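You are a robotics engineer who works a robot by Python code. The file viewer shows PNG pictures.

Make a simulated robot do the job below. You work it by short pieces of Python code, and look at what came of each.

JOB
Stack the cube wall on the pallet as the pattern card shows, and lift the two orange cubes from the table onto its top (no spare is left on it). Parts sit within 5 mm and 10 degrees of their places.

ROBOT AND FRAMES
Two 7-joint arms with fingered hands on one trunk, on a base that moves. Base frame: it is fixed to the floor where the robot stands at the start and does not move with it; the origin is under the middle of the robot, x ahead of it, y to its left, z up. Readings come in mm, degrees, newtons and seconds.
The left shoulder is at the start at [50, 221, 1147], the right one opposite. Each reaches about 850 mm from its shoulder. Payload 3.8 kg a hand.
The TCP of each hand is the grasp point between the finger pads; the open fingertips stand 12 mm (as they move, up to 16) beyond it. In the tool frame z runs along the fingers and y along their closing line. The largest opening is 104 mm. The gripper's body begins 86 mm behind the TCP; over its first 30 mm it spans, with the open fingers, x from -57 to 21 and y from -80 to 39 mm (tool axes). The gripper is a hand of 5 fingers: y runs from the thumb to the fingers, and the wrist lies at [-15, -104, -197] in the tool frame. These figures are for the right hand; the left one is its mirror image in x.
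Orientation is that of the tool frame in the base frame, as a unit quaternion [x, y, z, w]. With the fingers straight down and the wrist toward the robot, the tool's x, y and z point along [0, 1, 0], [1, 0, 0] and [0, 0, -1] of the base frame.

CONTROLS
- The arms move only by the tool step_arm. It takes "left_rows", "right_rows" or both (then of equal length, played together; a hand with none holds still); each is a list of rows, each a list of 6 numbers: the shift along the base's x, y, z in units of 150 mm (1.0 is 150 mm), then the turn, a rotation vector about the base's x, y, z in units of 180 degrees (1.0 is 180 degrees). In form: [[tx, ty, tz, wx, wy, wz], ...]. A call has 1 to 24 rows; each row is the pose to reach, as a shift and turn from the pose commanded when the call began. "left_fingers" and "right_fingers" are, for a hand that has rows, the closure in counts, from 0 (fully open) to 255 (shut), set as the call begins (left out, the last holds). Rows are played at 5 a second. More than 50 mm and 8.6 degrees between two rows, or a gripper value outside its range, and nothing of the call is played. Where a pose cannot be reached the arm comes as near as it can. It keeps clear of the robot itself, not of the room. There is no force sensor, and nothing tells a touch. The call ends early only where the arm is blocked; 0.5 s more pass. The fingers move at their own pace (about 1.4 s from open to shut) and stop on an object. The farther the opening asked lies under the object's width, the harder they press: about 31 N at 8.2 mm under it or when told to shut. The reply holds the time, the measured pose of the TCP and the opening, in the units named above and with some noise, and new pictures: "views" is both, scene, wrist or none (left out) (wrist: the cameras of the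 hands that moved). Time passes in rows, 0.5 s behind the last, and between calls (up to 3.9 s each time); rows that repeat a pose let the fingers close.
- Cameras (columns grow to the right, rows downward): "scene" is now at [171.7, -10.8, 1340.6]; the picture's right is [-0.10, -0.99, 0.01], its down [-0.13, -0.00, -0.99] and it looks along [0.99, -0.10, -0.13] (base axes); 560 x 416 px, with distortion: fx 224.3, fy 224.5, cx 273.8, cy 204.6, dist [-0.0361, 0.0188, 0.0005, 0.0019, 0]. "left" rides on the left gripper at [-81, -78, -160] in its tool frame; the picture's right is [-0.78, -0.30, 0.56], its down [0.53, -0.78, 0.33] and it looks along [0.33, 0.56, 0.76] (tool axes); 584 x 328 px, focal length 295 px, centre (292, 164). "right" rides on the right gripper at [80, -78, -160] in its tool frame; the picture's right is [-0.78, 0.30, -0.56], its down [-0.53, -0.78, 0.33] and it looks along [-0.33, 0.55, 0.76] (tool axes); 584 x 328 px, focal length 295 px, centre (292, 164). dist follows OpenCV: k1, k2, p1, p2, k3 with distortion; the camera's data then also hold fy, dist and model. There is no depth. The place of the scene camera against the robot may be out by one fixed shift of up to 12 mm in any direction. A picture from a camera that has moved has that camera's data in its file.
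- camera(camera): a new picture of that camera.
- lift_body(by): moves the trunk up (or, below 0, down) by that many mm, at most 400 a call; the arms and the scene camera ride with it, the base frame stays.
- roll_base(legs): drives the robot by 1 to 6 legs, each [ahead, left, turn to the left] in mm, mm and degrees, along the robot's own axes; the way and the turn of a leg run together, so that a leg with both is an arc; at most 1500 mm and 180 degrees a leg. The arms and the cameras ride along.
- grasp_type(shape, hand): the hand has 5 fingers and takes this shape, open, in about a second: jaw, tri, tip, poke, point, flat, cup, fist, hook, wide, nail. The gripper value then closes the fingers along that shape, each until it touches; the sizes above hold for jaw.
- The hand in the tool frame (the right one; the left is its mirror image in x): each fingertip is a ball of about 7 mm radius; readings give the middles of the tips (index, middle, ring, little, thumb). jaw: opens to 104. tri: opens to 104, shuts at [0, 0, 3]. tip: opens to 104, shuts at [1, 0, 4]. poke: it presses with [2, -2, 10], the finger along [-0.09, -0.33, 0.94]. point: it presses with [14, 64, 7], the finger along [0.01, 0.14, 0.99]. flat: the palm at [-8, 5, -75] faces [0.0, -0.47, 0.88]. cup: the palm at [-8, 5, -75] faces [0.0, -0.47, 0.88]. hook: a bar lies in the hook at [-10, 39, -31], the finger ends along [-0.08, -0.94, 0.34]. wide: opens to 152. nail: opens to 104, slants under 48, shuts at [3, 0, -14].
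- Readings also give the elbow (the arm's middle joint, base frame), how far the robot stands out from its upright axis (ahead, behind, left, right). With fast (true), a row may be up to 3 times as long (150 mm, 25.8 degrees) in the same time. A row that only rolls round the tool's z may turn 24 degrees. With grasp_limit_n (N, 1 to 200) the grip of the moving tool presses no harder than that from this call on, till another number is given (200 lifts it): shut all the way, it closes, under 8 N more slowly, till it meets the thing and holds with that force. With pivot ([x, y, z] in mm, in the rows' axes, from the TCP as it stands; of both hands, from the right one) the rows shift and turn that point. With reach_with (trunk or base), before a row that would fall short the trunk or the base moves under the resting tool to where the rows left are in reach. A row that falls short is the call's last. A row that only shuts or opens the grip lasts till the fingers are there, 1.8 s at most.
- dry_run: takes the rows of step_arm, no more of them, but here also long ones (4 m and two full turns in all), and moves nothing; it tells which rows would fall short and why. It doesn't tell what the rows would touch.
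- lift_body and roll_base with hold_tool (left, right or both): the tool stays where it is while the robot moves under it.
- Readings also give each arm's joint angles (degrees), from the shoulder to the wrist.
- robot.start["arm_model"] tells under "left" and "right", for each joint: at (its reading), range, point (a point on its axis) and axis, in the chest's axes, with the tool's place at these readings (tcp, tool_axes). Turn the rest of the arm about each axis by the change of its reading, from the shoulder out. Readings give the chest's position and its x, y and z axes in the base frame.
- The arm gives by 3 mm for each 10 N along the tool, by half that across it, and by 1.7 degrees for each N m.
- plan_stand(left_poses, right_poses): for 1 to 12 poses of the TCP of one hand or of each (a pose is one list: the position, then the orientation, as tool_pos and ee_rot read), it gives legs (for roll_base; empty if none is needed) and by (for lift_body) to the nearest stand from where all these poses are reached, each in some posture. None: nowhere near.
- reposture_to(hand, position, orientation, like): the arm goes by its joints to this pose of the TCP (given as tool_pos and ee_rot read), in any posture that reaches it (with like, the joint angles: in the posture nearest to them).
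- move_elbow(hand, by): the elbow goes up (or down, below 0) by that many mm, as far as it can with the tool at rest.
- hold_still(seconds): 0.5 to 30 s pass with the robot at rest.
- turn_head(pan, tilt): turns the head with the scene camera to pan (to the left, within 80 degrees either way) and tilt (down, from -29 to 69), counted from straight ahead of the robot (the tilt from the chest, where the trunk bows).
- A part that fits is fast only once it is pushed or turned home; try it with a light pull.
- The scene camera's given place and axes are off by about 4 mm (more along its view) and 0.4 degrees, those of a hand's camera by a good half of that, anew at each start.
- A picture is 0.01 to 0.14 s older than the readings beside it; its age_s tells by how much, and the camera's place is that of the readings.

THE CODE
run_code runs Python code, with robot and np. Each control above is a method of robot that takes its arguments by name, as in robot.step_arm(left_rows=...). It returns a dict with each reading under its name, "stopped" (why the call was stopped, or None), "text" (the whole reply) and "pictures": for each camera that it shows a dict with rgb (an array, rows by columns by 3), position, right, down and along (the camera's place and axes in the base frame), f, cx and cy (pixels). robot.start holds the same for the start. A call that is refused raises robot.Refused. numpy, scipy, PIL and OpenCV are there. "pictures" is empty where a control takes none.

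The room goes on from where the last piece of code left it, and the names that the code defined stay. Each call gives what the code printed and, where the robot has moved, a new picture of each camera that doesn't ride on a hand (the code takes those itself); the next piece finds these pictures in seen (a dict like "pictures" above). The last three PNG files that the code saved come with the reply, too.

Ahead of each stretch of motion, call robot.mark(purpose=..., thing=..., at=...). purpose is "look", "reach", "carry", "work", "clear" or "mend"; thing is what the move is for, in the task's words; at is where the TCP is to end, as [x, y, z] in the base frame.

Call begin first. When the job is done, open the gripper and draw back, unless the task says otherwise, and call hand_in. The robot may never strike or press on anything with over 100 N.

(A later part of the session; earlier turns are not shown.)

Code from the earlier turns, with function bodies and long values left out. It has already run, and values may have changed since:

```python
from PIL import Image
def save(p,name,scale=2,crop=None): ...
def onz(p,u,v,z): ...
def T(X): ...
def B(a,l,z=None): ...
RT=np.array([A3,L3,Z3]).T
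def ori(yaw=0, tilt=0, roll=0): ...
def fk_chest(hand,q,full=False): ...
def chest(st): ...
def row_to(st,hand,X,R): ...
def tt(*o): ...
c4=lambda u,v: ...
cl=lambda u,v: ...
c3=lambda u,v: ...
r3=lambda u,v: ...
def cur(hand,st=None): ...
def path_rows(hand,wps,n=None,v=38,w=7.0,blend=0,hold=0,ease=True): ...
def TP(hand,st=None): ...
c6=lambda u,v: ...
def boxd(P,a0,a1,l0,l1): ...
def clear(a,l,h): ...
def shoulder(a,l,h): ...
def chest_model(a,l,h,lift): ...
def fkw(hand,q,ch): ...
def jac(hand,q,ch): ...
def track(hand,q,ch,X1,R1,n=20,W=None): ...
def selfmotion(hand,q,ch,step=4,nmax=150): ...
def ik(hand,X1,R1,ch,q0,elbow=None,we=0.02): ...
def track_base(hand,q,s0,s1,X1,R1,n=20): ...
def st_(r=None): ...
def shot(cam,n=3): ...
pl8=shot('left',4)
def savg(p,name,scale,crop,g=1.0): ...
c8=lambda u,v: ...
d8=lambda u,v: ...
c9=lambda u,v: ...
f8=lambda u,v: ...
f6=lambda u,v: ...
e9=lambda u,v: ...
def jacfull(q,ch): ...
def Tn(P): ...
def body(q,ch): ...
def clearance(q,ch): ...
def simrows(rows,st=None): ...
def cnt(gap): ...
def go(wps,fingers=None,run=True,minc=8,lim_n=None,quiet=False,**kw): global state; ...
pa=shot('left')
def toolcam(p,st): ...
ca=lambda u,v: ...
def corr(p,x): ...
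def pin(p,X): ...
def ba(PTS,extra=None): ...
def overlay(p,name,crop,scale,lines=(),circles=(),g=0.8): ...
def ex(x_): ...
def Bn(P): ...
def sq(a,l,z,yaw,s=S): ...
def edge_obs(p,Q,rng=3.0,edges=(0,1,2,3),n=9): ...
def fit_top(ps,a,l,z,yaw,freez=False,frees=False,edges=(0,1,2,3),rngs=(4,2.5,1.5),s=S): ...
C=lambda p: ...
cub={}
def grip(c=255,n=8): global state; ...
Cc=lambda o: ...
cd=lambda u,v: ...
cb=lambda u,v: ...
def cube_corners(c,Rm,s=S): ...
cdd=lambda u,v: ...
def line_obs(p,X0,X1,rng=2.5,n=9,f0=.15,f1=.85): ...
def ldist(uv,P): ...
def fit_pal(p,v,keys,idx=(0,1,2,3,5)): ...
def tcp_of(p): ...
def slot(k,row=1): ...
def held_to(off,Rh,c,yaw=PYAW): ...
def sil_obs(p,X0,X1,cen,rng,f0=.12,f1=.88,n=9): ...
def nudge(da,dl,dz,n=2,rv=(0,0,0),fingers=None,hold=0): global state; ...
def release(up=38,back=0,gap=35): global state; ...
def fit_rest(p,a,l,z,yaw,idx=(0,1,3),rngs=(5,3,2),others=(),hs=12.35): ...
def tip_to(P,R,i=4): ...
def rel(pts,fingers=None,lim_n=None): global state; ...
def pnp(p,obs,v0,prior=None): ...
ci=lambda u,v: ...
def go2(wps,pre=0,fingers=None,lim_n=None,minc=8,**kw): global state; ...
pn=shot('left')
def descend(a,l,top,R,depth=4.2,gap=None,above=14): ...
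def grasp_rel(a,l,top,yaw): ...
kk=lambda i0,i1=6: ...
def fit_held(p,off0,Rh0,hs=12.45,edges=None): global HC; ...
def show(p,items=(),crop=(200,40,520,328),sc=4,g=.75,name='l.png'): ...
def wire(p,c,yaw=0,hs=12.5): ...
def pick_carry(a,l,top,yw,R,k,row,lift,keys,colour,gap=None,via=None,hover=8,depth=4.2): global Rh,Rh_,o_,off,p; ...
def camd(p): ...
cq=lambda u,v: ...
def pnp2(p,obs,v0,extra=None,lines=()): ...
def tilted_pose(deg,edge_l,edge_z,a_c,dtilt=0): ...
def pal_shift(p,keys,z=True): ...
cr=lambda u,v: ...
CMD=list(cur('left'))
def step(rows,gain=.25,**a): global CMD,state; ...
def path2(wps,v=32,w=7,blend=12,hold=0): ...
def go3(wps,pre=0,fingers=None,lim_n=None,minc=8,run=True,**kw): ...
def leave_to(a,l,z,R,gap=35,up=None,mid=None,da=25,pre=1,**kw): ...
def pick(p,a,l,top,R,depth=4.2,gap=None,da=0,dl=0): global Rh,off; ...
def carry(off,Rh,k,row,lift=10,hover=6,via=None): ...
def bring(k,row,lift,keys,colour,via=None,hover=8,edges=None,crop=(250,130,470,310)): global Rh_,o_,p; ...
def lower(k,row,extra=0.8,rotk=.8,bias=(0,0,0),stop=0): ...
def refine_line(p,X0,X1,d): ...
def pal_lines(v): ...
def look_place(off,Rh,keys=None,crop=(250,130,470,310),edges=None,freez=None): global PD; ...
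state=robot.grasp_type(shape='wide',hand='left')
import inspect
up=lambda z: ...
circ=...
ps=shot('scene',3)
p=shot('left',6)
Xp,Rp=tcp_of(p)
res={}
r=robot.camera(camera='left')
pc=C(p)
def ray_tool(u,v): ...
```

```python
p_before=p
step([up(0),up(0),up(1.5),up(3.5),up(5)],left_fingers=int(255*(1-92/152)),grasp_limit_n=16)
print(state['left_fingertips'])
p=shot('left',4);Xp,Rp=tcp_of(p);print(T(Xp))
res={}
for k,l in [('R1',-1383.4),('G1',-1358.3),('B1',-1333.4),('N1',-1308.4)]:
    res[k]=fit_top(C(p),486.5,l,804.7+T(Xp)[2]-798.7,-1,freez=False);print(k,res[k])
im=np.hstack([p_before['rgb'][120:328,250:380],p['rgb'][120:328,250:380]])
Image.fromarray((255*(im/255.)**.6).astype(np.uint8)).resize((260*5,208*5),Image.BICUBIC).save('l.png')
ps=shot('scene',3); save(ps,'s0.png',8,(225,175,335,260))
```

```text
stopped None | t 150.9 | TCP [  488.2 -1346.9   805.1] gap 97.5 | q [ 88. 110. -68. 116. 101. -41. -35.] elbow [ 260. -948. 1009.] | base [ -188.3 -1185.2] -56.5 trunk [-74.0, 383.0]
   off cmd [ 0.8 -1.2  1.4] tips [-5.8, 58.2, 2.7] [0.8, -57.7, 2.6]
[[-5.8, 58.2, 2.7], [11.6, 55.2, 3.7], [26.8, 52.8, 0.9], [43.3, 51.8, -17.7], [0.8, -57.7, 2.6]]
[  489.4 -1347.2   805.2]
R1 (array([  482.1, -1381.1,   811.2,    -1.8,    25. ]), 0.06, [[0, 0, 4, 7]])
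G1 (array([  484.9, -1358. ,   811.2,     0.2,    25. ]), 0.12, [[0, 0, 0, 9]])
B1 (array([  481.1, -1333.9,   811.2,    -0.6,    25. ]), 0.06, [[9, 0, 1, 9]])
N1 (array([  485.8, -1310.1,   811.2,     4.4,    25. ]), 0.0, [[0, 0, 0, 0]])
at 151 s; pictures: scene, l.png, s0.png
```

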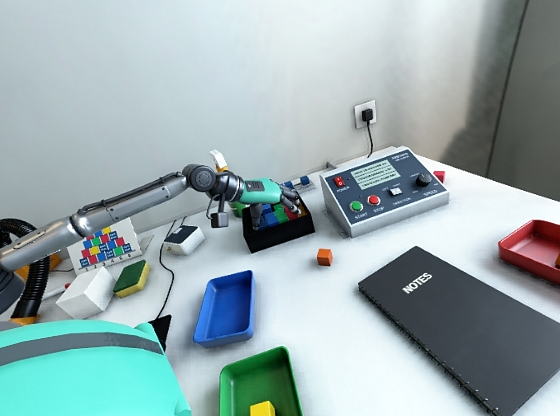

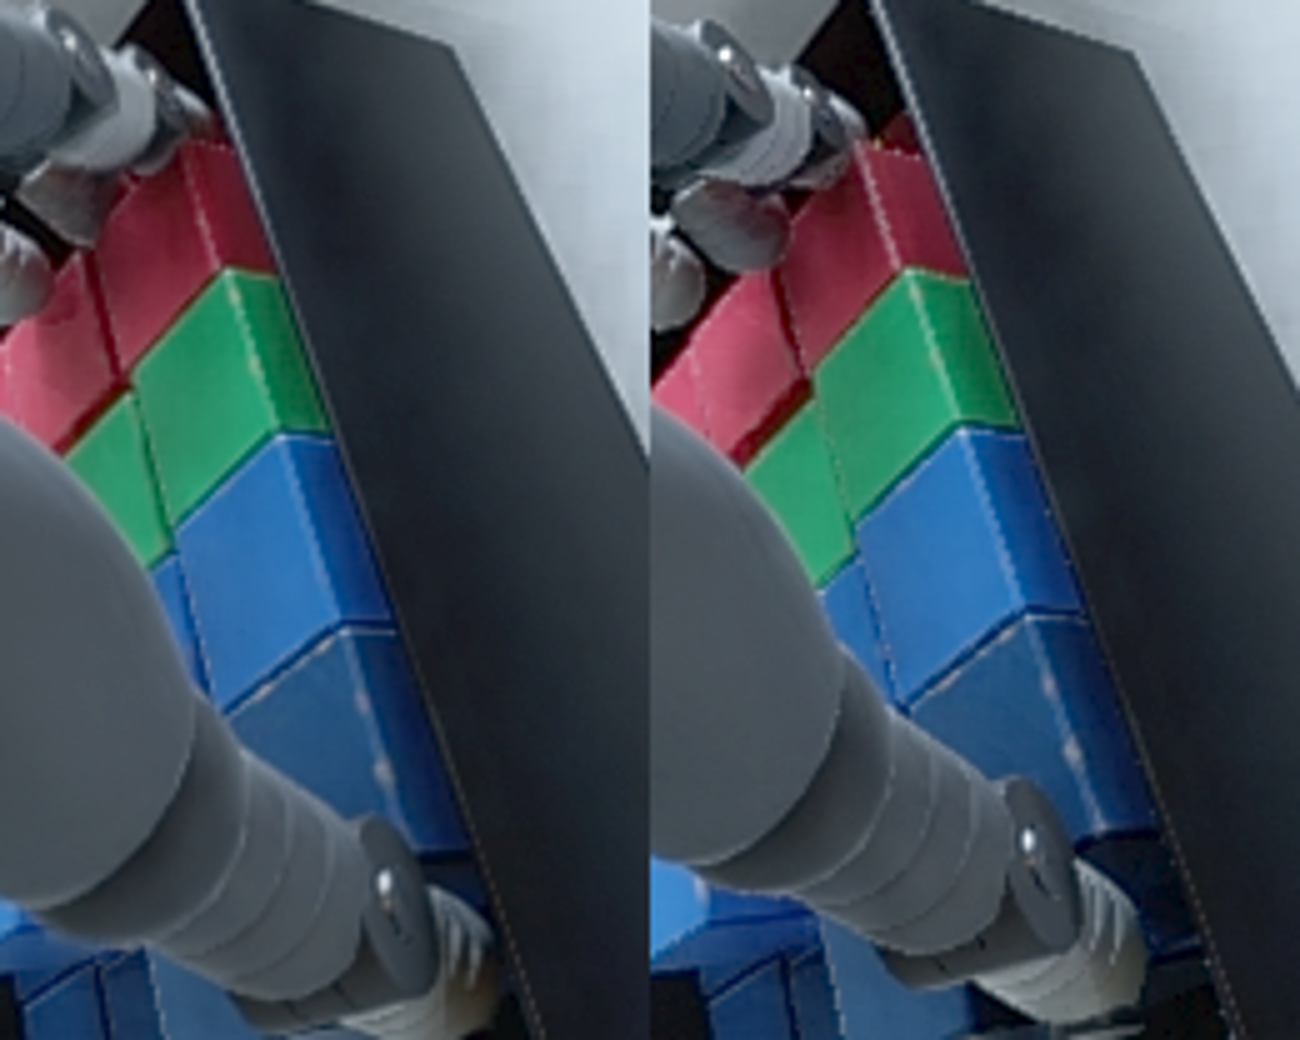

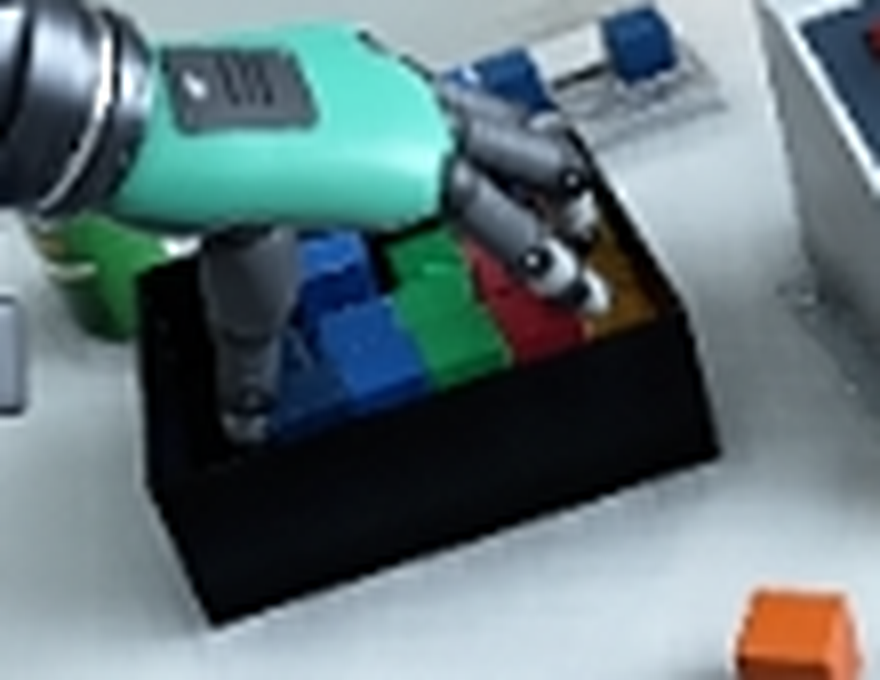

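```python
p=shot('left',6);Xp,Rp=tcp_of(p);print(T(Xp));pc=C(p)
res={}
for k,l in [('R1',-1383.4),('G1',-1358.3),('B1',-1333.4),('N1',-1308.4)]:
    res[k]=fit_top(pc,486.5,l-1,805.5,-1,freez=False);print(k,res[k])
for k,l in [('G1',-1358.3),('B1',-1333.4)]:
    print(k,'free z',fit_top(pc,486.5,l-1,805.5,-1,freez=True),fit_top(C(p_before),486.5,l,804.7,-1,freez=True))
print(np.round([T(Xp+Rp.apply(t)) for t in state['left_fingertips']],1))
overlay(pc,'l.png',(255,125,375,235),9,g=.55)
overlay(pc,'l2.png',(270,215,390,328),9,g=.55)
```

```text
[  489.4 -1347.2   805.2]
R1 (array([  482.9, -1386.4,   805.5,     3.4,    25. ]), 0.09, [[0, 0, 3, 3]])
G1 (array([  486.4, -1362.3,   805.5,    -0.1,    25. ]), 0.14, [[9, 8, 1, 9]])
B1 (array([  486.8, -1337. ,   805.5,    -1. ,    25. ]), 0.18, [[9, 9, 1, 9]])
N1 (array([  486.3, -1311. ,   805.5,    -0.3,    25. ]), 0.09, [[7, 5, 0, 0]])
G1 free z (array([  491.9, -1366.7,   799.9,    -0.7,    25. ]), 0.11, [[9, 8, 1, 9]]) (array([  487.5, -1359.6,   803.2,    -0.7,    25. ]), 0.23, [[9, 9, 9, 9]])
B1 free z (array([  490.9, -1339.3,   801.3,    -0.5,    25. ]), 0.07, [[9, 9, 1, 9]]) (array([  490.1, -1335.4,   801.3,    -1.4,    25. ]), 0.04, [[9, 9, 4, 9]])
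[[  484.4 -1405.5   804.8]
 [  501.1 -1402.3   809.8]
 [  514.3 -1399.5   817.6]
 [  523.2 -1396.9   840.7]
 [  491.6 -1289.8   798.9]]
at 151 s; pictures: l.png, l2.png
```

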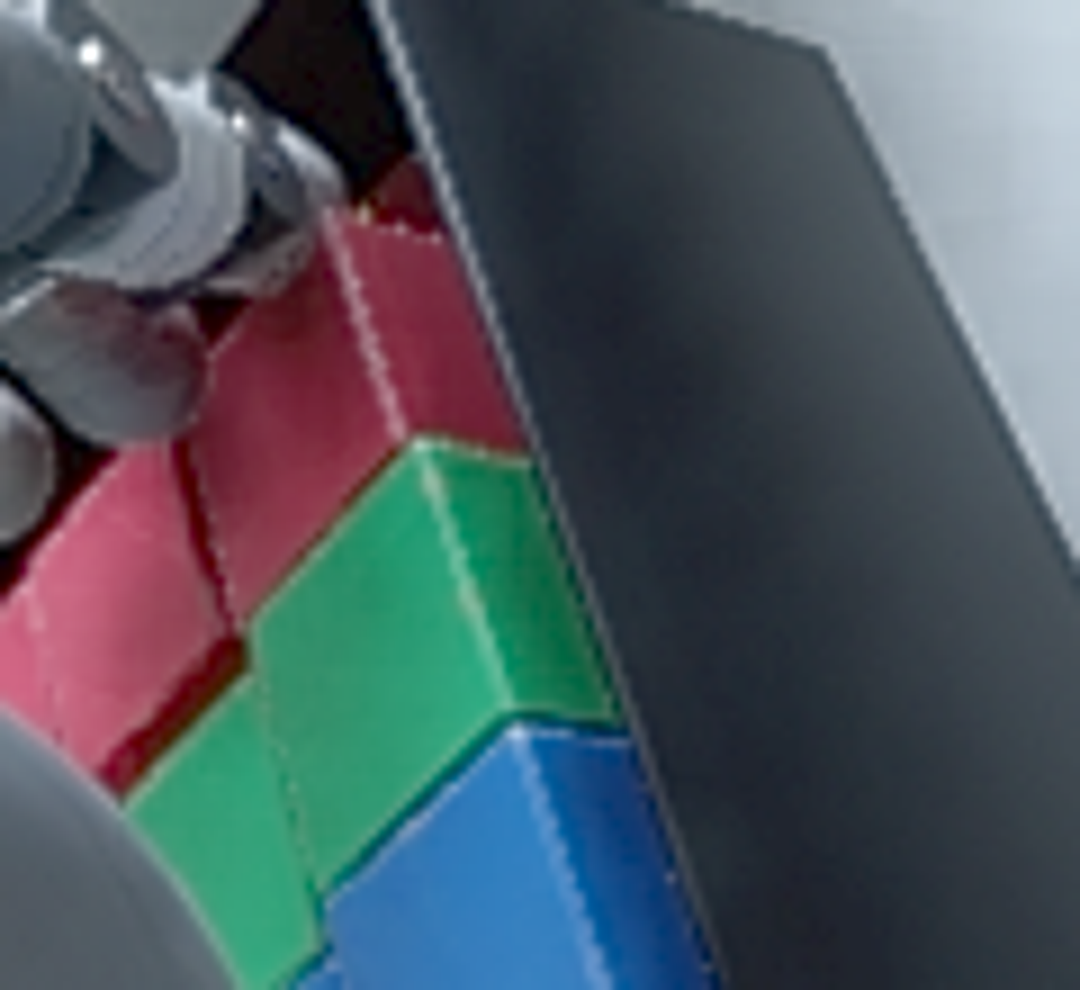

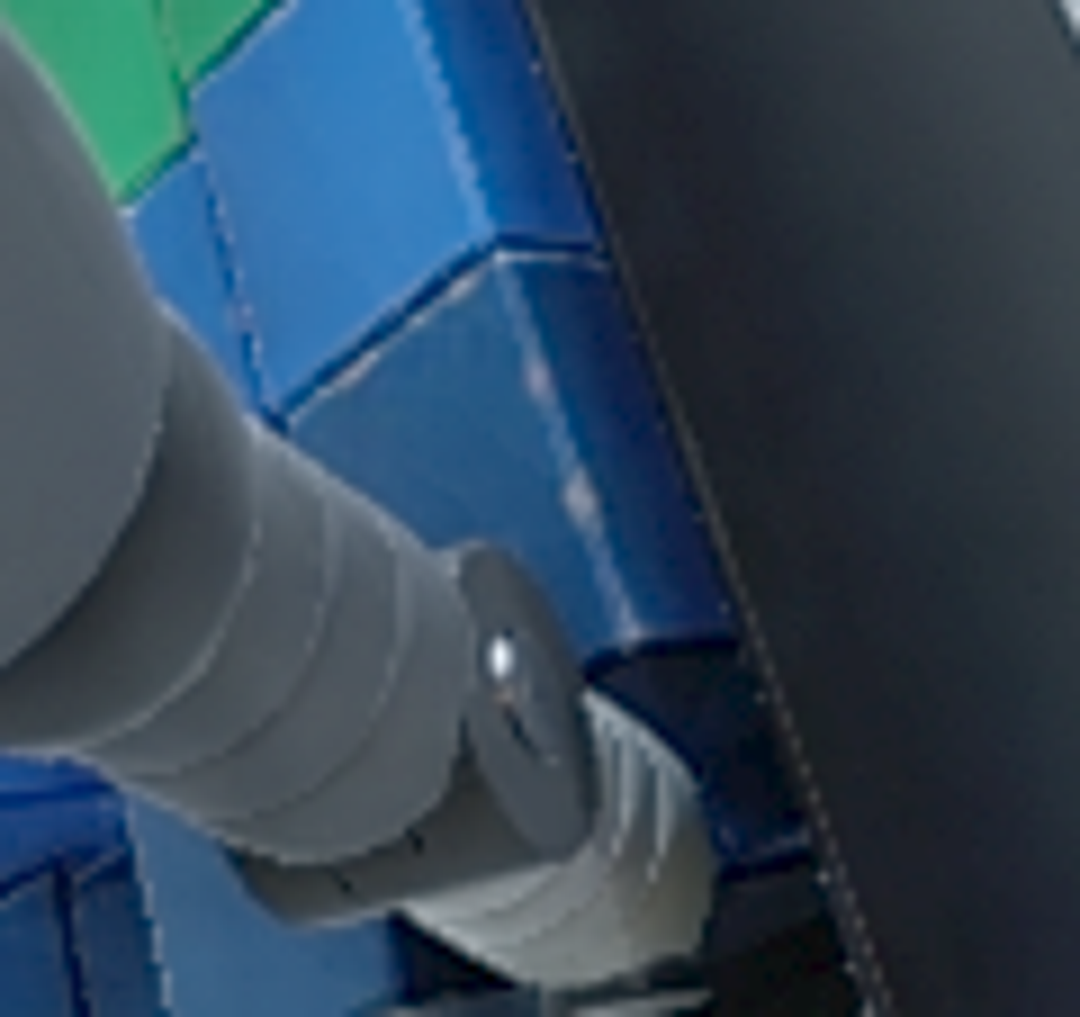

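```python
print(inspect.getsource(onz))
pics={k:v for k,v in globals().items() if isinstance(v,dict) and 'rgb' in v and 'position' in v}
for k,v in pics.items(): print(k,v['rgb'].shape,T(v['position']).round())
# rim line in the present picture
for uv in [(255+385/9-.5,125+30/9-.5),(255+560/9-.5,125+500/9-.5),(255+715/9-.5,125+950/9-.5),(270+790/9-.5,215+750/9-.5)]:
    print(uv, T(onz(pc,uv,800.4)) if True else 0)
print('camTCP',T(Xp),'CMD',T(CMD[0]))
```

```text
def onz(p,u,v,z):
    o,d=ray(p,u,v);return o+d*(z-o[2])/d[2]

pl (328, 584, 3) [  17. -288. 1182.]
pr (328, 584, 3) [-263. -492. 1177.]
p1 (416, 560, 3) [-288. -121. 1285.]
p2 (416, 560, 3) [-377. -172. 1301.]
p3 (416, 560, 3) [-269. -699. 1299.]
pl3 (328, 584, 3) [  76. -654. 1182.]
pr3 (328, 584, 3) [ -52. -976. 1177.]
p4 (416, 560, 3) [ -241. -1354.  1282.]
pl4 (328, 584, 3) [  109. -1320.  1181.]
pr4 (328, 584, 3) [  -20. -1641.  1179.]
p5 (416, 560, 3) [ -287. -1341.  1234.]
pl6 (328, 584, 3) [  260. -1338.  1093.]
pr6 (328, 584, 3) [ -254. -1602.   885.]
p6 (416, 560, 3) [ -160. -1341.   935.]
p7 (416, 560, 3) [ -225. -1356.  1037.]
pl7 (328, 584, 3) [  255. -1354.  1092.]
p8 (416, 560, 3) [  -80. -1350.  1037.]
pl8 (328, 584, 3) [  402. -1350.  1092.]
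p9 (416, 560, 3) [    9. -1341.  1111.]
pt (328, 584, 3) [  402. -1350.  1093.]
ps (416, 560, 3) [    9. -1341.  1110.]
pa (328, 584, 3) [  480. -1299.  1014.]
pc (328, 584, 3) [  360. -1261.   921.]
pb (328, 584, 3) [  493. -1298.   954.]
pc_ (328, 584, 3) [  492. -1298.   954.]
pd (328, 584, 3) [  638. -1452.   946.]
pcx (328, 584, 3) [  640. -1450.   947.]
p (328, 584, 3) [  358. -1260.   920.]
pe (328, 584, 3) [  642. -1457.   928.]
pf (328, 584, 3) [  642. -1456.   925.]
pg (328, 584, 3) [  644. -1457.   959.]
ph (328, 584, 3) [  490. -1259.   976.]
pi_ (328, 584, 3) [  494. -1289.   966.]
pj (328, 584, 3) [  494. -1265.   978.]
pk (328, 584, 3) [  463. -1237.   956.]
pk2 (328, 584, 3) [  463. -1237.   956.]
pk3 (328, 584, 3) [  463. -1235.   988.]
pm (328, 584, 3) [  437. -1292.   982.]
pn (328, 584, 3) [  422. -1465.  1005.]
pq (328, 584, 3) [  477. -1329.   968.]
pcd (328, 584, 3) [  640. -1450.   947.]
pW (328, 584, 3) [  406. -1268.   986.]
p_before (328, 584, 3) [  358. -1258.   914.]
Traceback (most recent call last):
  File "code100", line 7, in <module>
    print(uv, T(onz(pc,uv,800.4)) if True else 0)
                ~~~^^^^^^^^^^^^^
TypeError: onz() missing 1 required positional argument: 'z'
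at 151 s; pictures: none, as the robot has not moved
```

```python
for uv in [(255+385/9-.5,125+30/9-.5),(255+560/9-.5,125+500/9-.5),(255+715/9-.5,125+950/9-.5),(270+790/9-.5,215+750/9-.5)]:
    print(np.round(uv), T(onz(pc,*uv,800.4)))
print('camTCP',T(Xp),'CMD',T(CMD[0]))
def boxcrop(q,name,sc=4,g=.55):
    uv=pin(C(q),[B(a,l,800) for a in(465,612) for l in(-1255,-1437)]);lo=np.maximum(uv.min(0),0).astype(int);hi=np.minimum(uv.max(0),[584,328]).astype(int)
    overlay(C(q),name,(lo[0],lo[1],hi[0],hi[1]),sc,g=g)
boxcrop(pa,'a.png');boxcrop(pl8,'b.png',7);boxcrop(pn,'c.png')
```

```text
[297. 128.] [  468.3 -1412.8   800.4]
[317. 180.] [  468.6 -1363.8   800.4]
[334. 230.] [  469.8 -1328.3   800.4]
[357. 298.] [  471.  -1290.9   800.4]
camTCP [  489.4 -1347.2   805.2] CMD [  487.6 -1346.    804.1]
at 151 s; pictures: a.png, b.png, c.png
```

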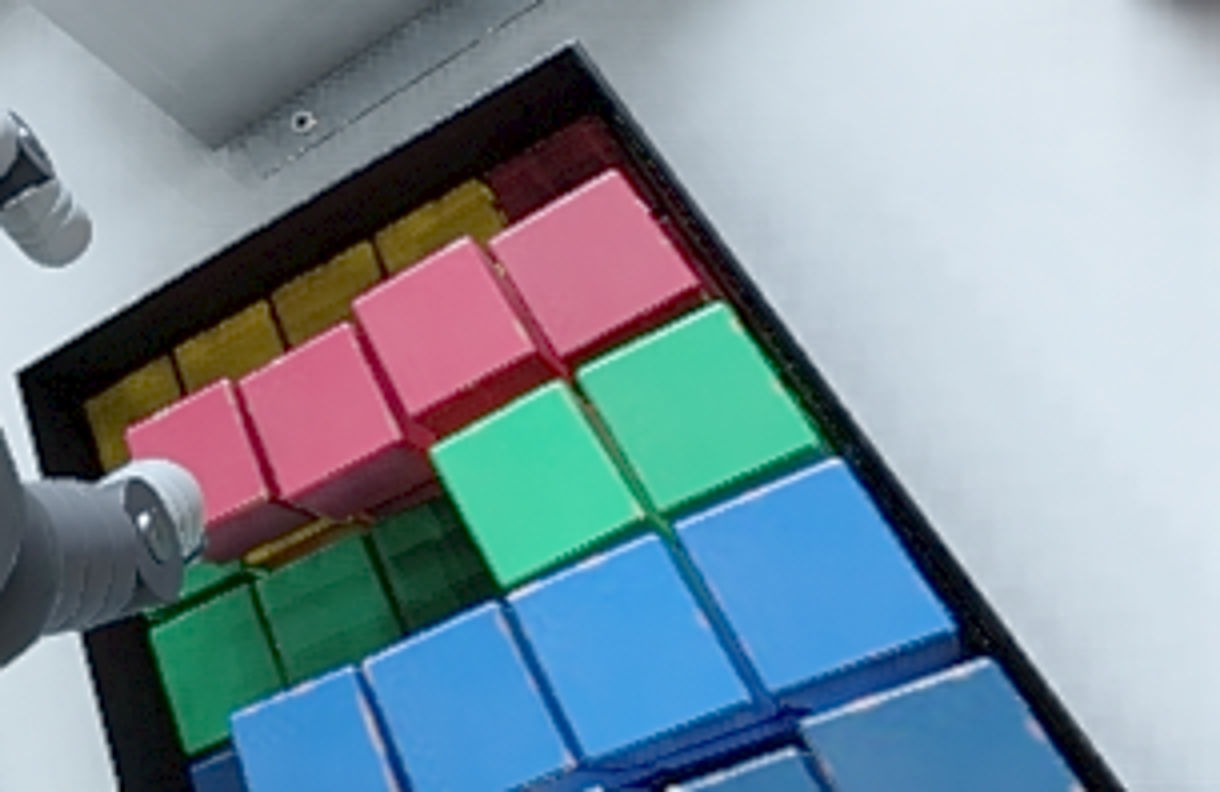

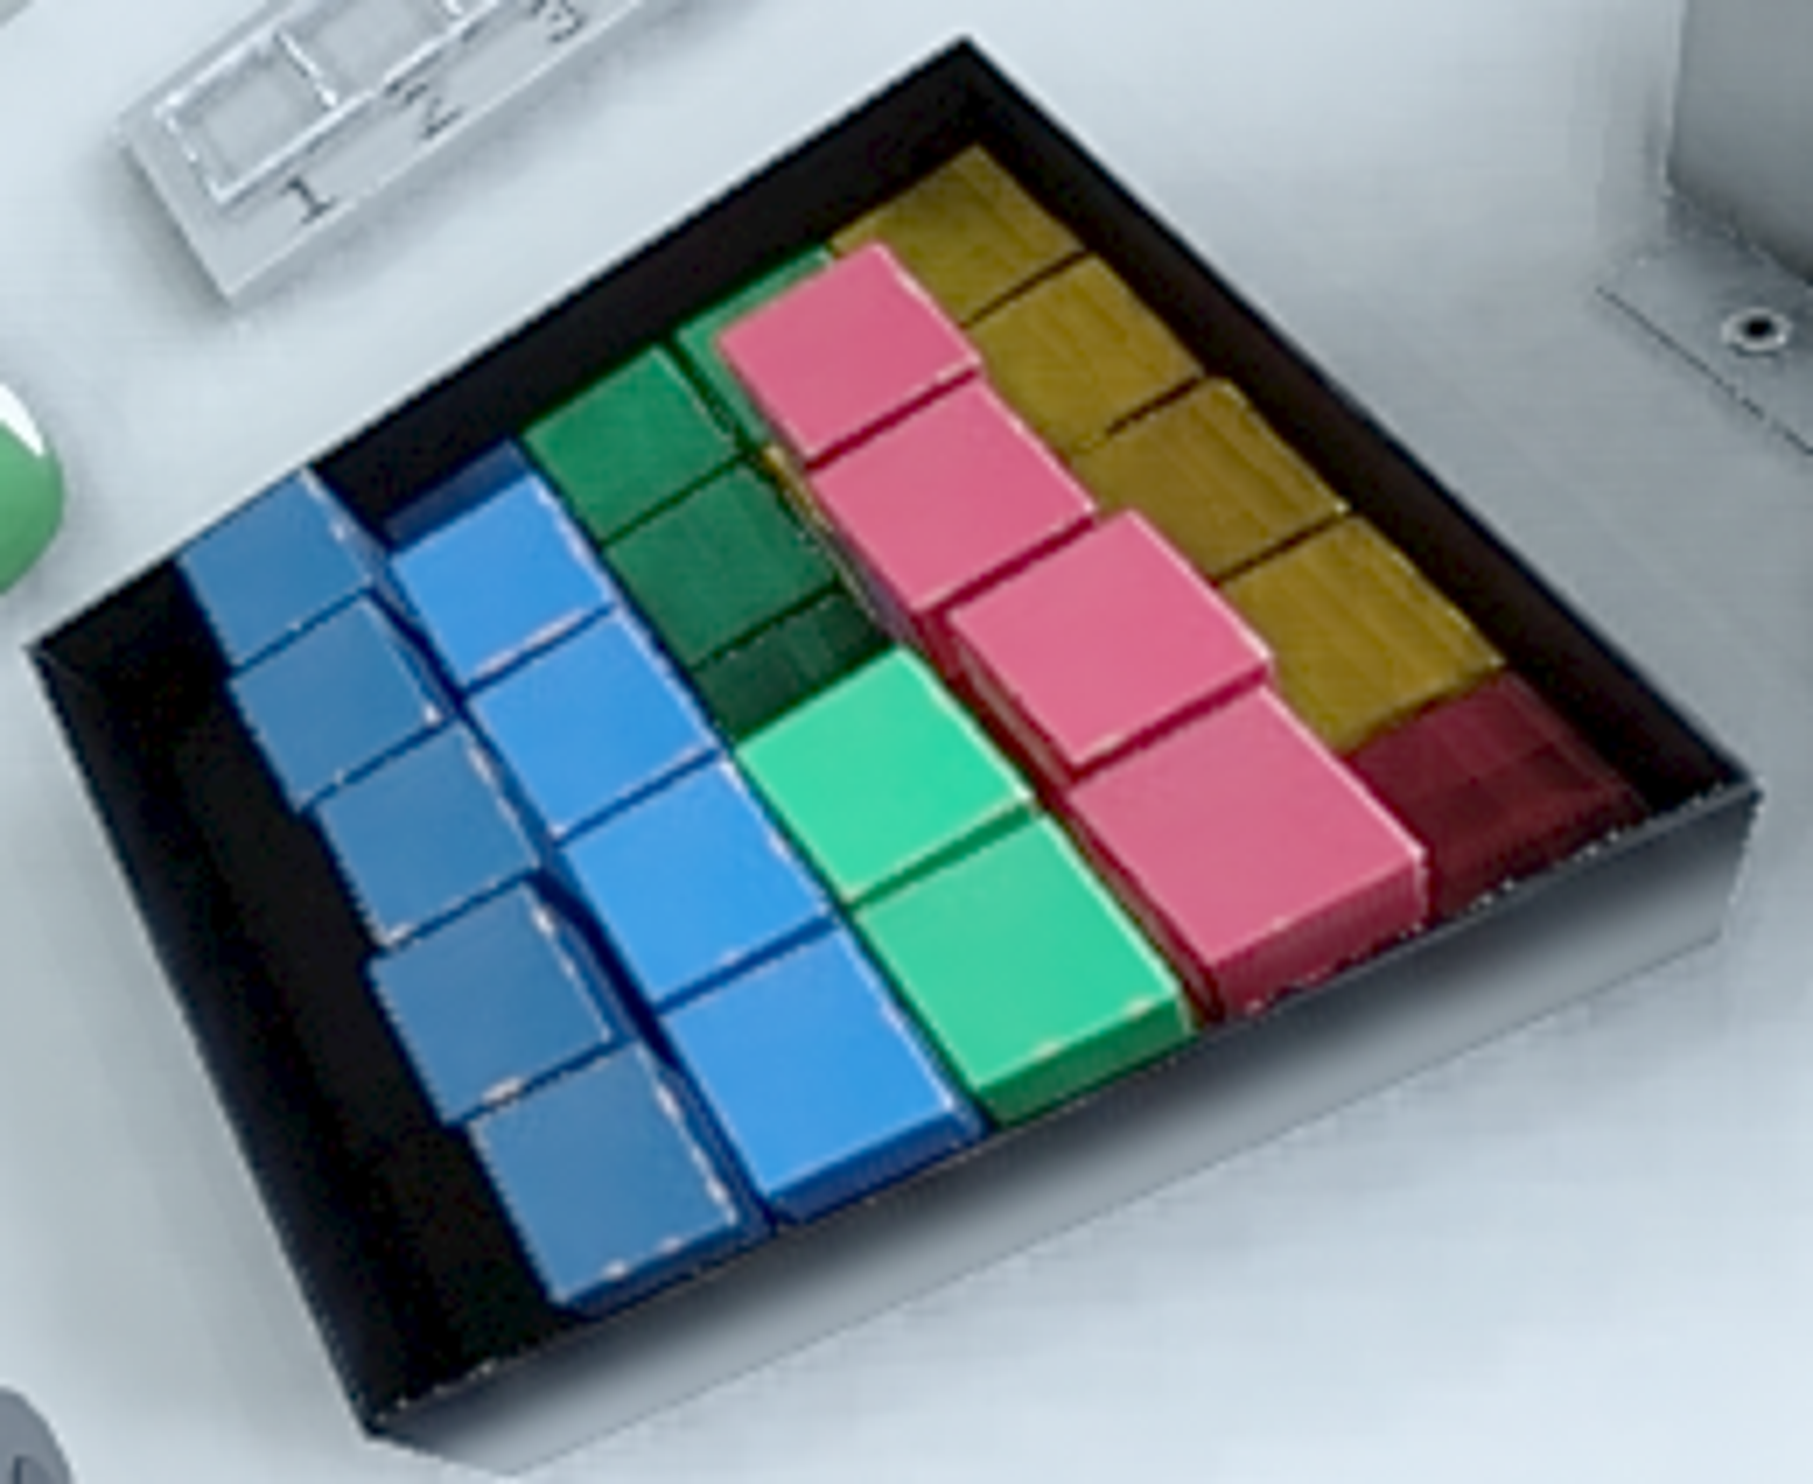

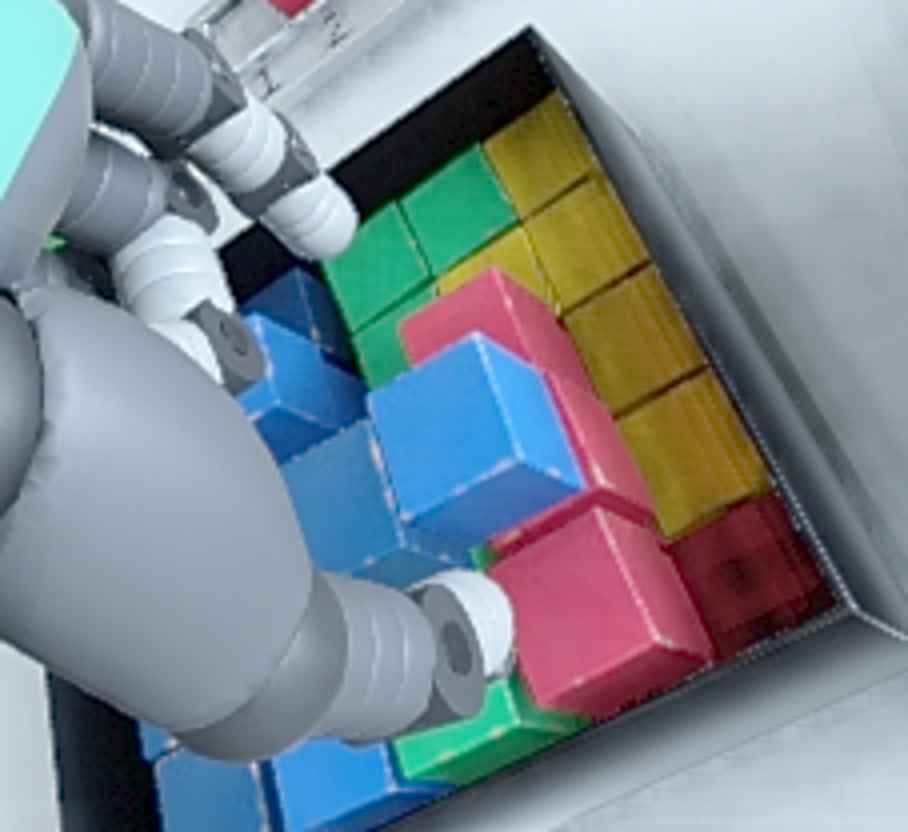

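```python
robot.mark(purpose='mend',thing='front row of cubes: deeper grip after it sagged',at=B(484.8,-1346.5,796.5).tolist())
step([up(-3),up(-5.5)])
Rq=ori(-90.3,0,2)
go3([(B(485.3,-1346.5,799),ori(-90.3,1,8)),(B(484.8,-1346.5,796.3),Rq,8)],pre=2,fingers=int(255*(1-121/152)),v=10,w=6,blend=2,minc=4)
p=shot('left',4);Xp,Rp=tcp_of(p);print(T(Xp));pc=C(p)
for k,l in [('R1',-1384.4),('G1',-1359.3),('B1',-1334.4),('N1',-1309.4)]:
    res[k]=fit_top(pc,487,l,804.7,-1);print(k,res[k])
print(np.round([T(Xp+Rp.apply(t)) for t in state['left_fingertips']],1))
overlay(pc,'l.png',(200,100,400,328),5,[(pin(pc,sq(*v[0])),(255,255,0)) for v in res.values()],g=.6)
ps=shot('scene',3); save(ps,'s0.png',8,(225,175,335,260))
```

```text
stopped None | t 151.8 | TCP [  487.7 -1347.3   804.8] gap 95.0 | q [ 88. 111. -69. 116. 101. -39. -36.] elbow [ 261. -950. 1008.] | base [ -188.3 -1185.2] -56.5 trunk [-74.0, 383.0]
   off cmd [ 0.1 -1.3  6.2] tips [-5.0, 56.9, 3.1] [0.8, -57.7, 2.6]
rows 7 clear [(19, 'box', 'hand'), (40, 'micro', 'elbow'), (70, 'conv', 'elbow')] lim 28 
stopped None | t 155.2 | TCP [  485.5 -1345.6   795.1] gap 121.3 | q [ 88. 101. -65. 101. 115. -59. -40.] elbow [ 290. -982.  988.] | base [ -188.3 -1185.1] -56.5 trunk [-74.0, 383.0]
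   off cmd [ 0.7  0.9 -1.2] tips [-5.8, 67.1, -2.2] [-0.4, -68.1, -3.3]
[  485.5 -1344.9   795.1]
R1 (array([  490.3, -1385.8,   804.7,    -1.5,    25. ]), 0.25, [[4, 4, 8, 8]])
G1 (array([  488.1, -1360.5,   804.7,     0.8,    25. ]), 0.29, [[9, 9, 3, 9]])
B1 (array([  487.9, -1335.1,   804.7,     0.1,    25. ]), 0.3, [[9, 9, 3, 9]])
N1 (array([  487.2, -1309.3,   804.7,     1. ,    25. ]), 0.19, [[7, 9, 0, 5]])
[[  479.  -1412.    796.8]
 [  495.6 -1412.4   795.6]
 [  511.8 -1413.4   800.6]
 [  527.6 -1409.7   820.2]
 [  485.6 -1276.8   798.7]]
at 155 s; pictures: scene, l.png, s0.png
```

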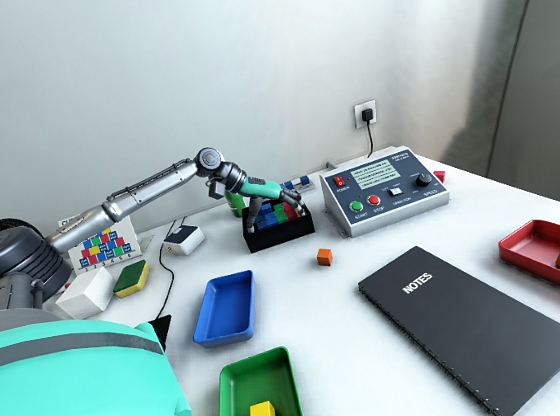

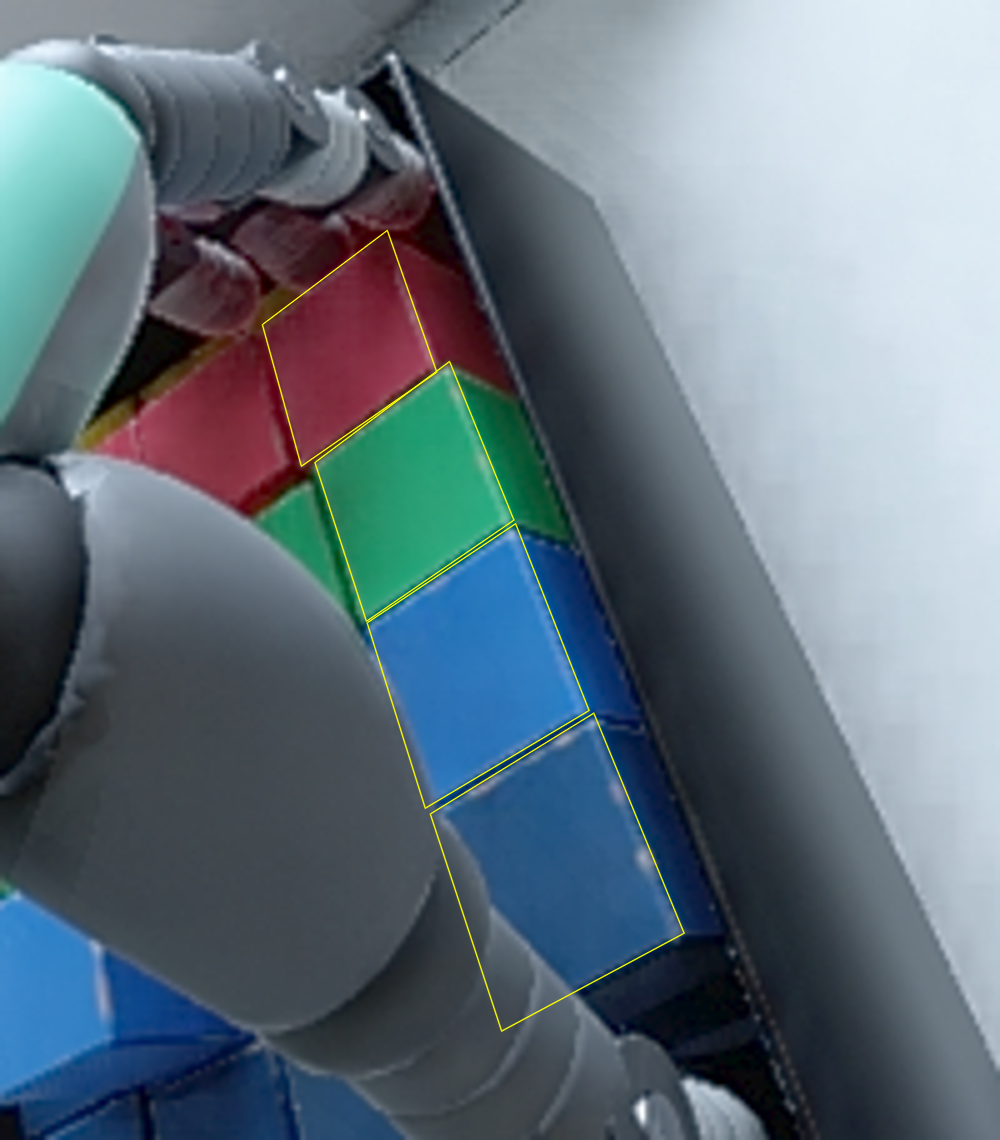

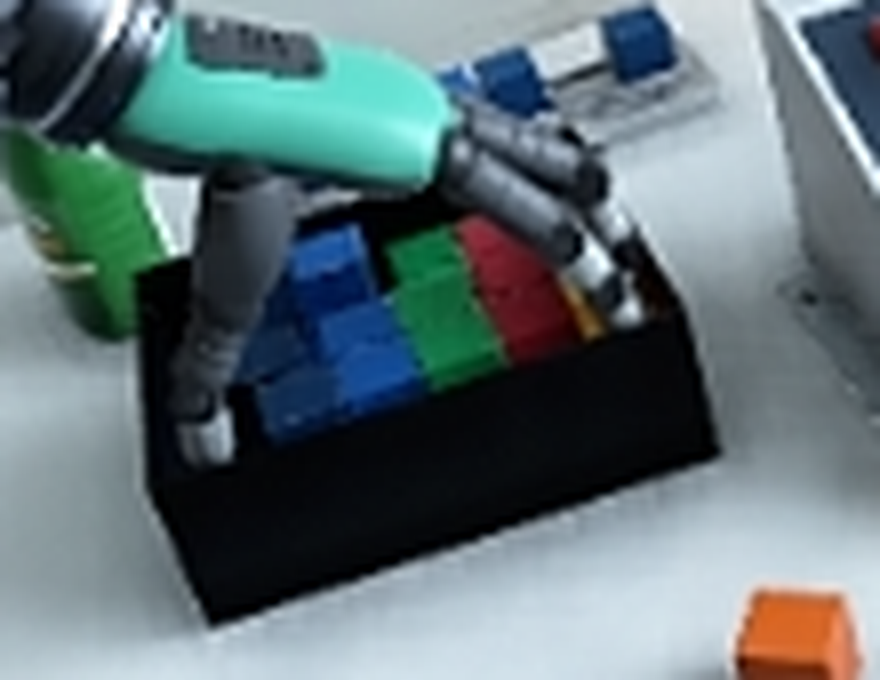

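```python
robot.mark(purpose='carry',thing='front row of cubes, onto the second row',at=B(516,-1347,822).tolist())
mv=lambda da,dl,dz:(RT@np.array([da,dl,dz])/150).tolist()+[0,0,0]
p_before=p
step([mv(2,-2,.8),mv(2.4,-2.4,1),mv(2.4,-2.4,1),mv(2.4,-2.4,1),mv(2.4,-2.4,1),mv(2.4,-2.4,1),mv(2.4,-2.4,3),mv(2.4,-2.4,6)],left_fingers=int(255*(1-92/152)),grasp_limit_n=14)
print(state['left_fingertips'])
p=shot('left',4);Xp,Rp=tcp_of(p);print(T(Xp));pc=C(p)
for k,l in [('R1',-1385),('G1',-1360),('B1',-1335),('N1',-1310)]:
    res[k]=fit_top(pc,488,l,809.7,0);print(k,res[k])
print(np.round([T(Xp+Rp.apply(t)) for t in state['left_fingertips']],1))
overlay(pc,'l.png',(200,100,400,328),5,[(pin(pc,sq(488,l,809.7,0)),(255,255,0)) for l in(-1385,-1360,-1335,-1310)],g=.6)
ps=shot('scene',3); save(ps,'s0.png',8,(225,175,335,260))
```

```text
stopped None | t 157.2 | TCP [  487.5 -1349.8   800.3] gap 101.5 | q [ 88. 100. -64.  99. 115. -60. -39.] elbow [ 298. -986.  988.] | base [ -188.3 -1185.2] -56.5 trunk [-74.0, 383.0]
   off cmd [ 0.1 -1.1 -1.7] tips [-6.5, 56.9, 3.5] [1.4, -60.8, 0.9]
[[-6.5, 56.9, 3.5], [10.7, 55.0, 3.6], [26.5, 51.6, -0.1], [43.0, 52.7, -16.1], [1.4, -60.8, 0.9]]
[  489.3 -1349.    801.4]
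R1 (array([  490.2, -1382.2,   809.7,    -4.6,    25. ]), 0.15, [[0, 1, 6, 9]])
G1 (array([  487.8, -1357.7,   809.7,    -0.5,    25. ]), 0.12, [[9, 0, 3, 9]])
B1 (array([  488. , -1333.3,   809.7,    -1.2,    25. ]), 0.07, [[9, 0, 5, 8]])
N1 (array([  486.3, -1309.1,   809.7,    -1.4,    25. ]), 0.04, [[3, 0, 0, 2]])
[[  482.5 -1405.8   797.6]
 [  499.7 -1404.    798.1]
 [  515.4 -1400.8   802.3]
 [  531.3 -1402.    818.9]
 [  491.2 -1288.2   800.6]]
at 160 s; pictures: scene, l.png, s0.png
```

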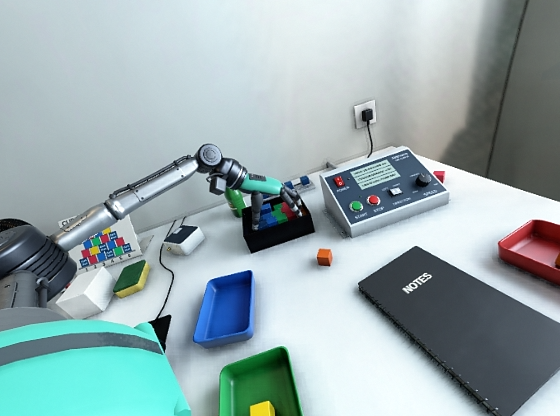

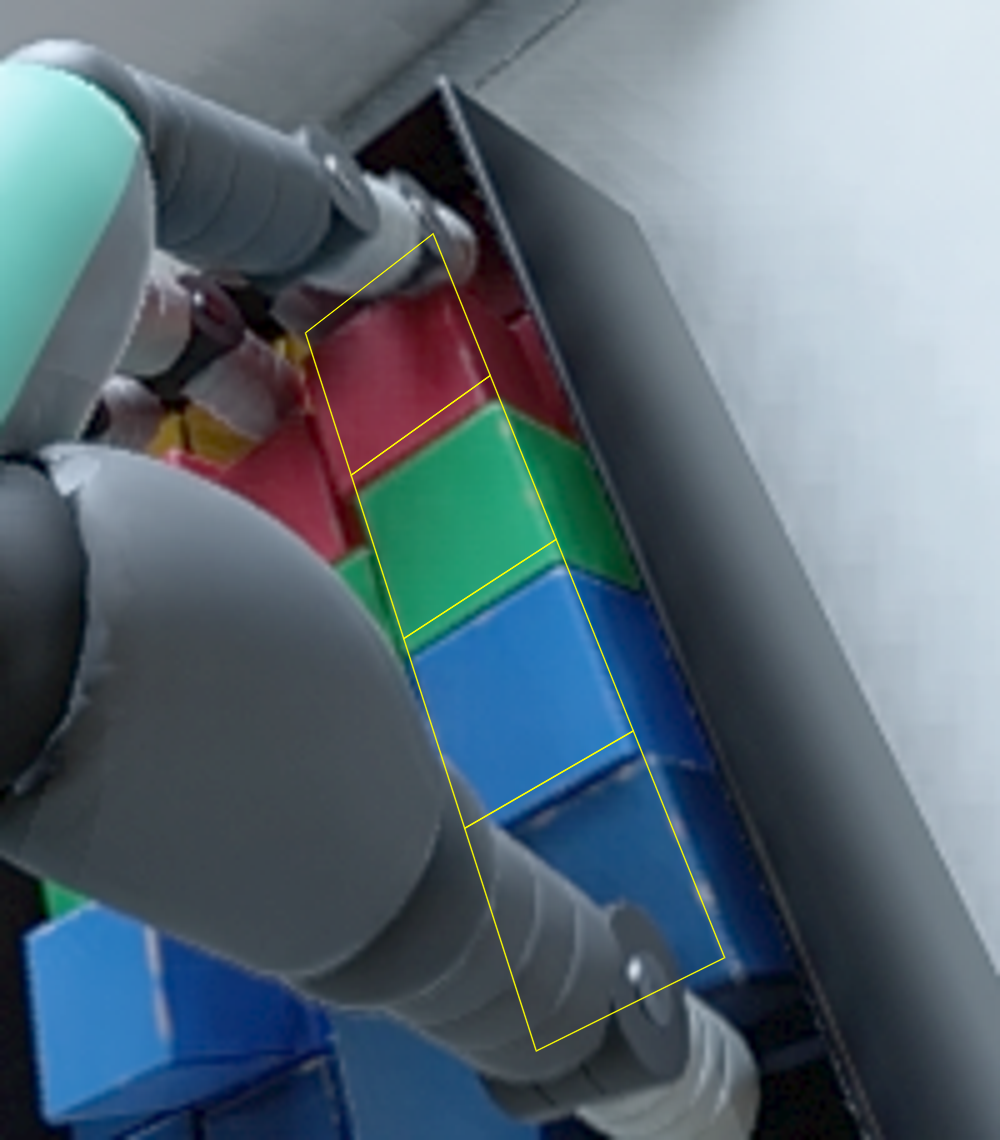

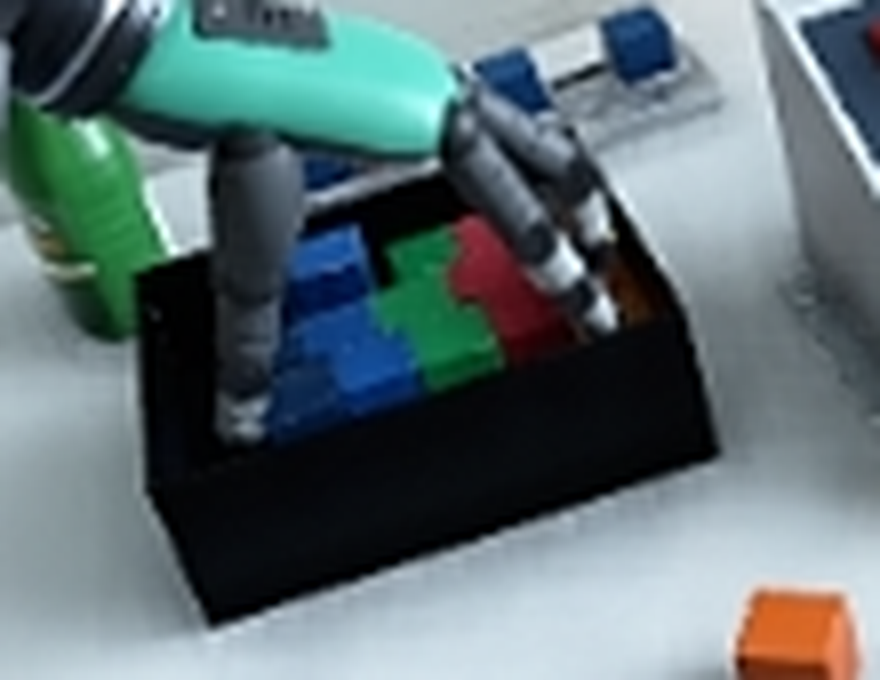

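```python
p=shot('left',6);Xp,Rp=tcp_of(p);print(T(Xp));pc=C(p)
for k,l in [('G1',-1359),('B1',-1334.5)]:
    print(k,fit_top(pc,489,l,808,-1,freez=True))
for uv in [(200+450/5-.5,100+100/5-.5),(200+620/5-.5,100+520/5-.5),(200+790/5-.5,100+960/5-.5)]:
    print(np.round(uv), T(onz(pc,*uv,800.4)))
ln=[]
for l in(-1383.5,-1358.5,-1333.5,-1308.5):
    ln+=[(pin(pc,[B(476,l+s*12.5,808.7),B(476,l+s*12.5,790)]),(255,255,0)) for s in(1,)]
overlay(pc,'l.png',(250,135,380,315),7,g=.5)
overlay(pc,'l2.png',(250,135,380,315),7,ln,g=.5)
```

```text
[  489.3 -1348.1   801.5]
G1 (array([  492.1, -1361.9,   801.2,    -0.6,    25. ]), 0.04, [[9, 8, 0, 9]])
B1 (array([  491.7, -1334.9,   803.3,    -0.4,    25. ]), 0.12, [[9, 9, 6, 8]])
[290. 120.] [  468.7 -1423.4   800.4]
[324. 204.] [  470.7 -1348.8   800.4]
[358. 292.] [  473.  -1295.3   800.4]
at 164 s; pictures: l.png, l2.png
```

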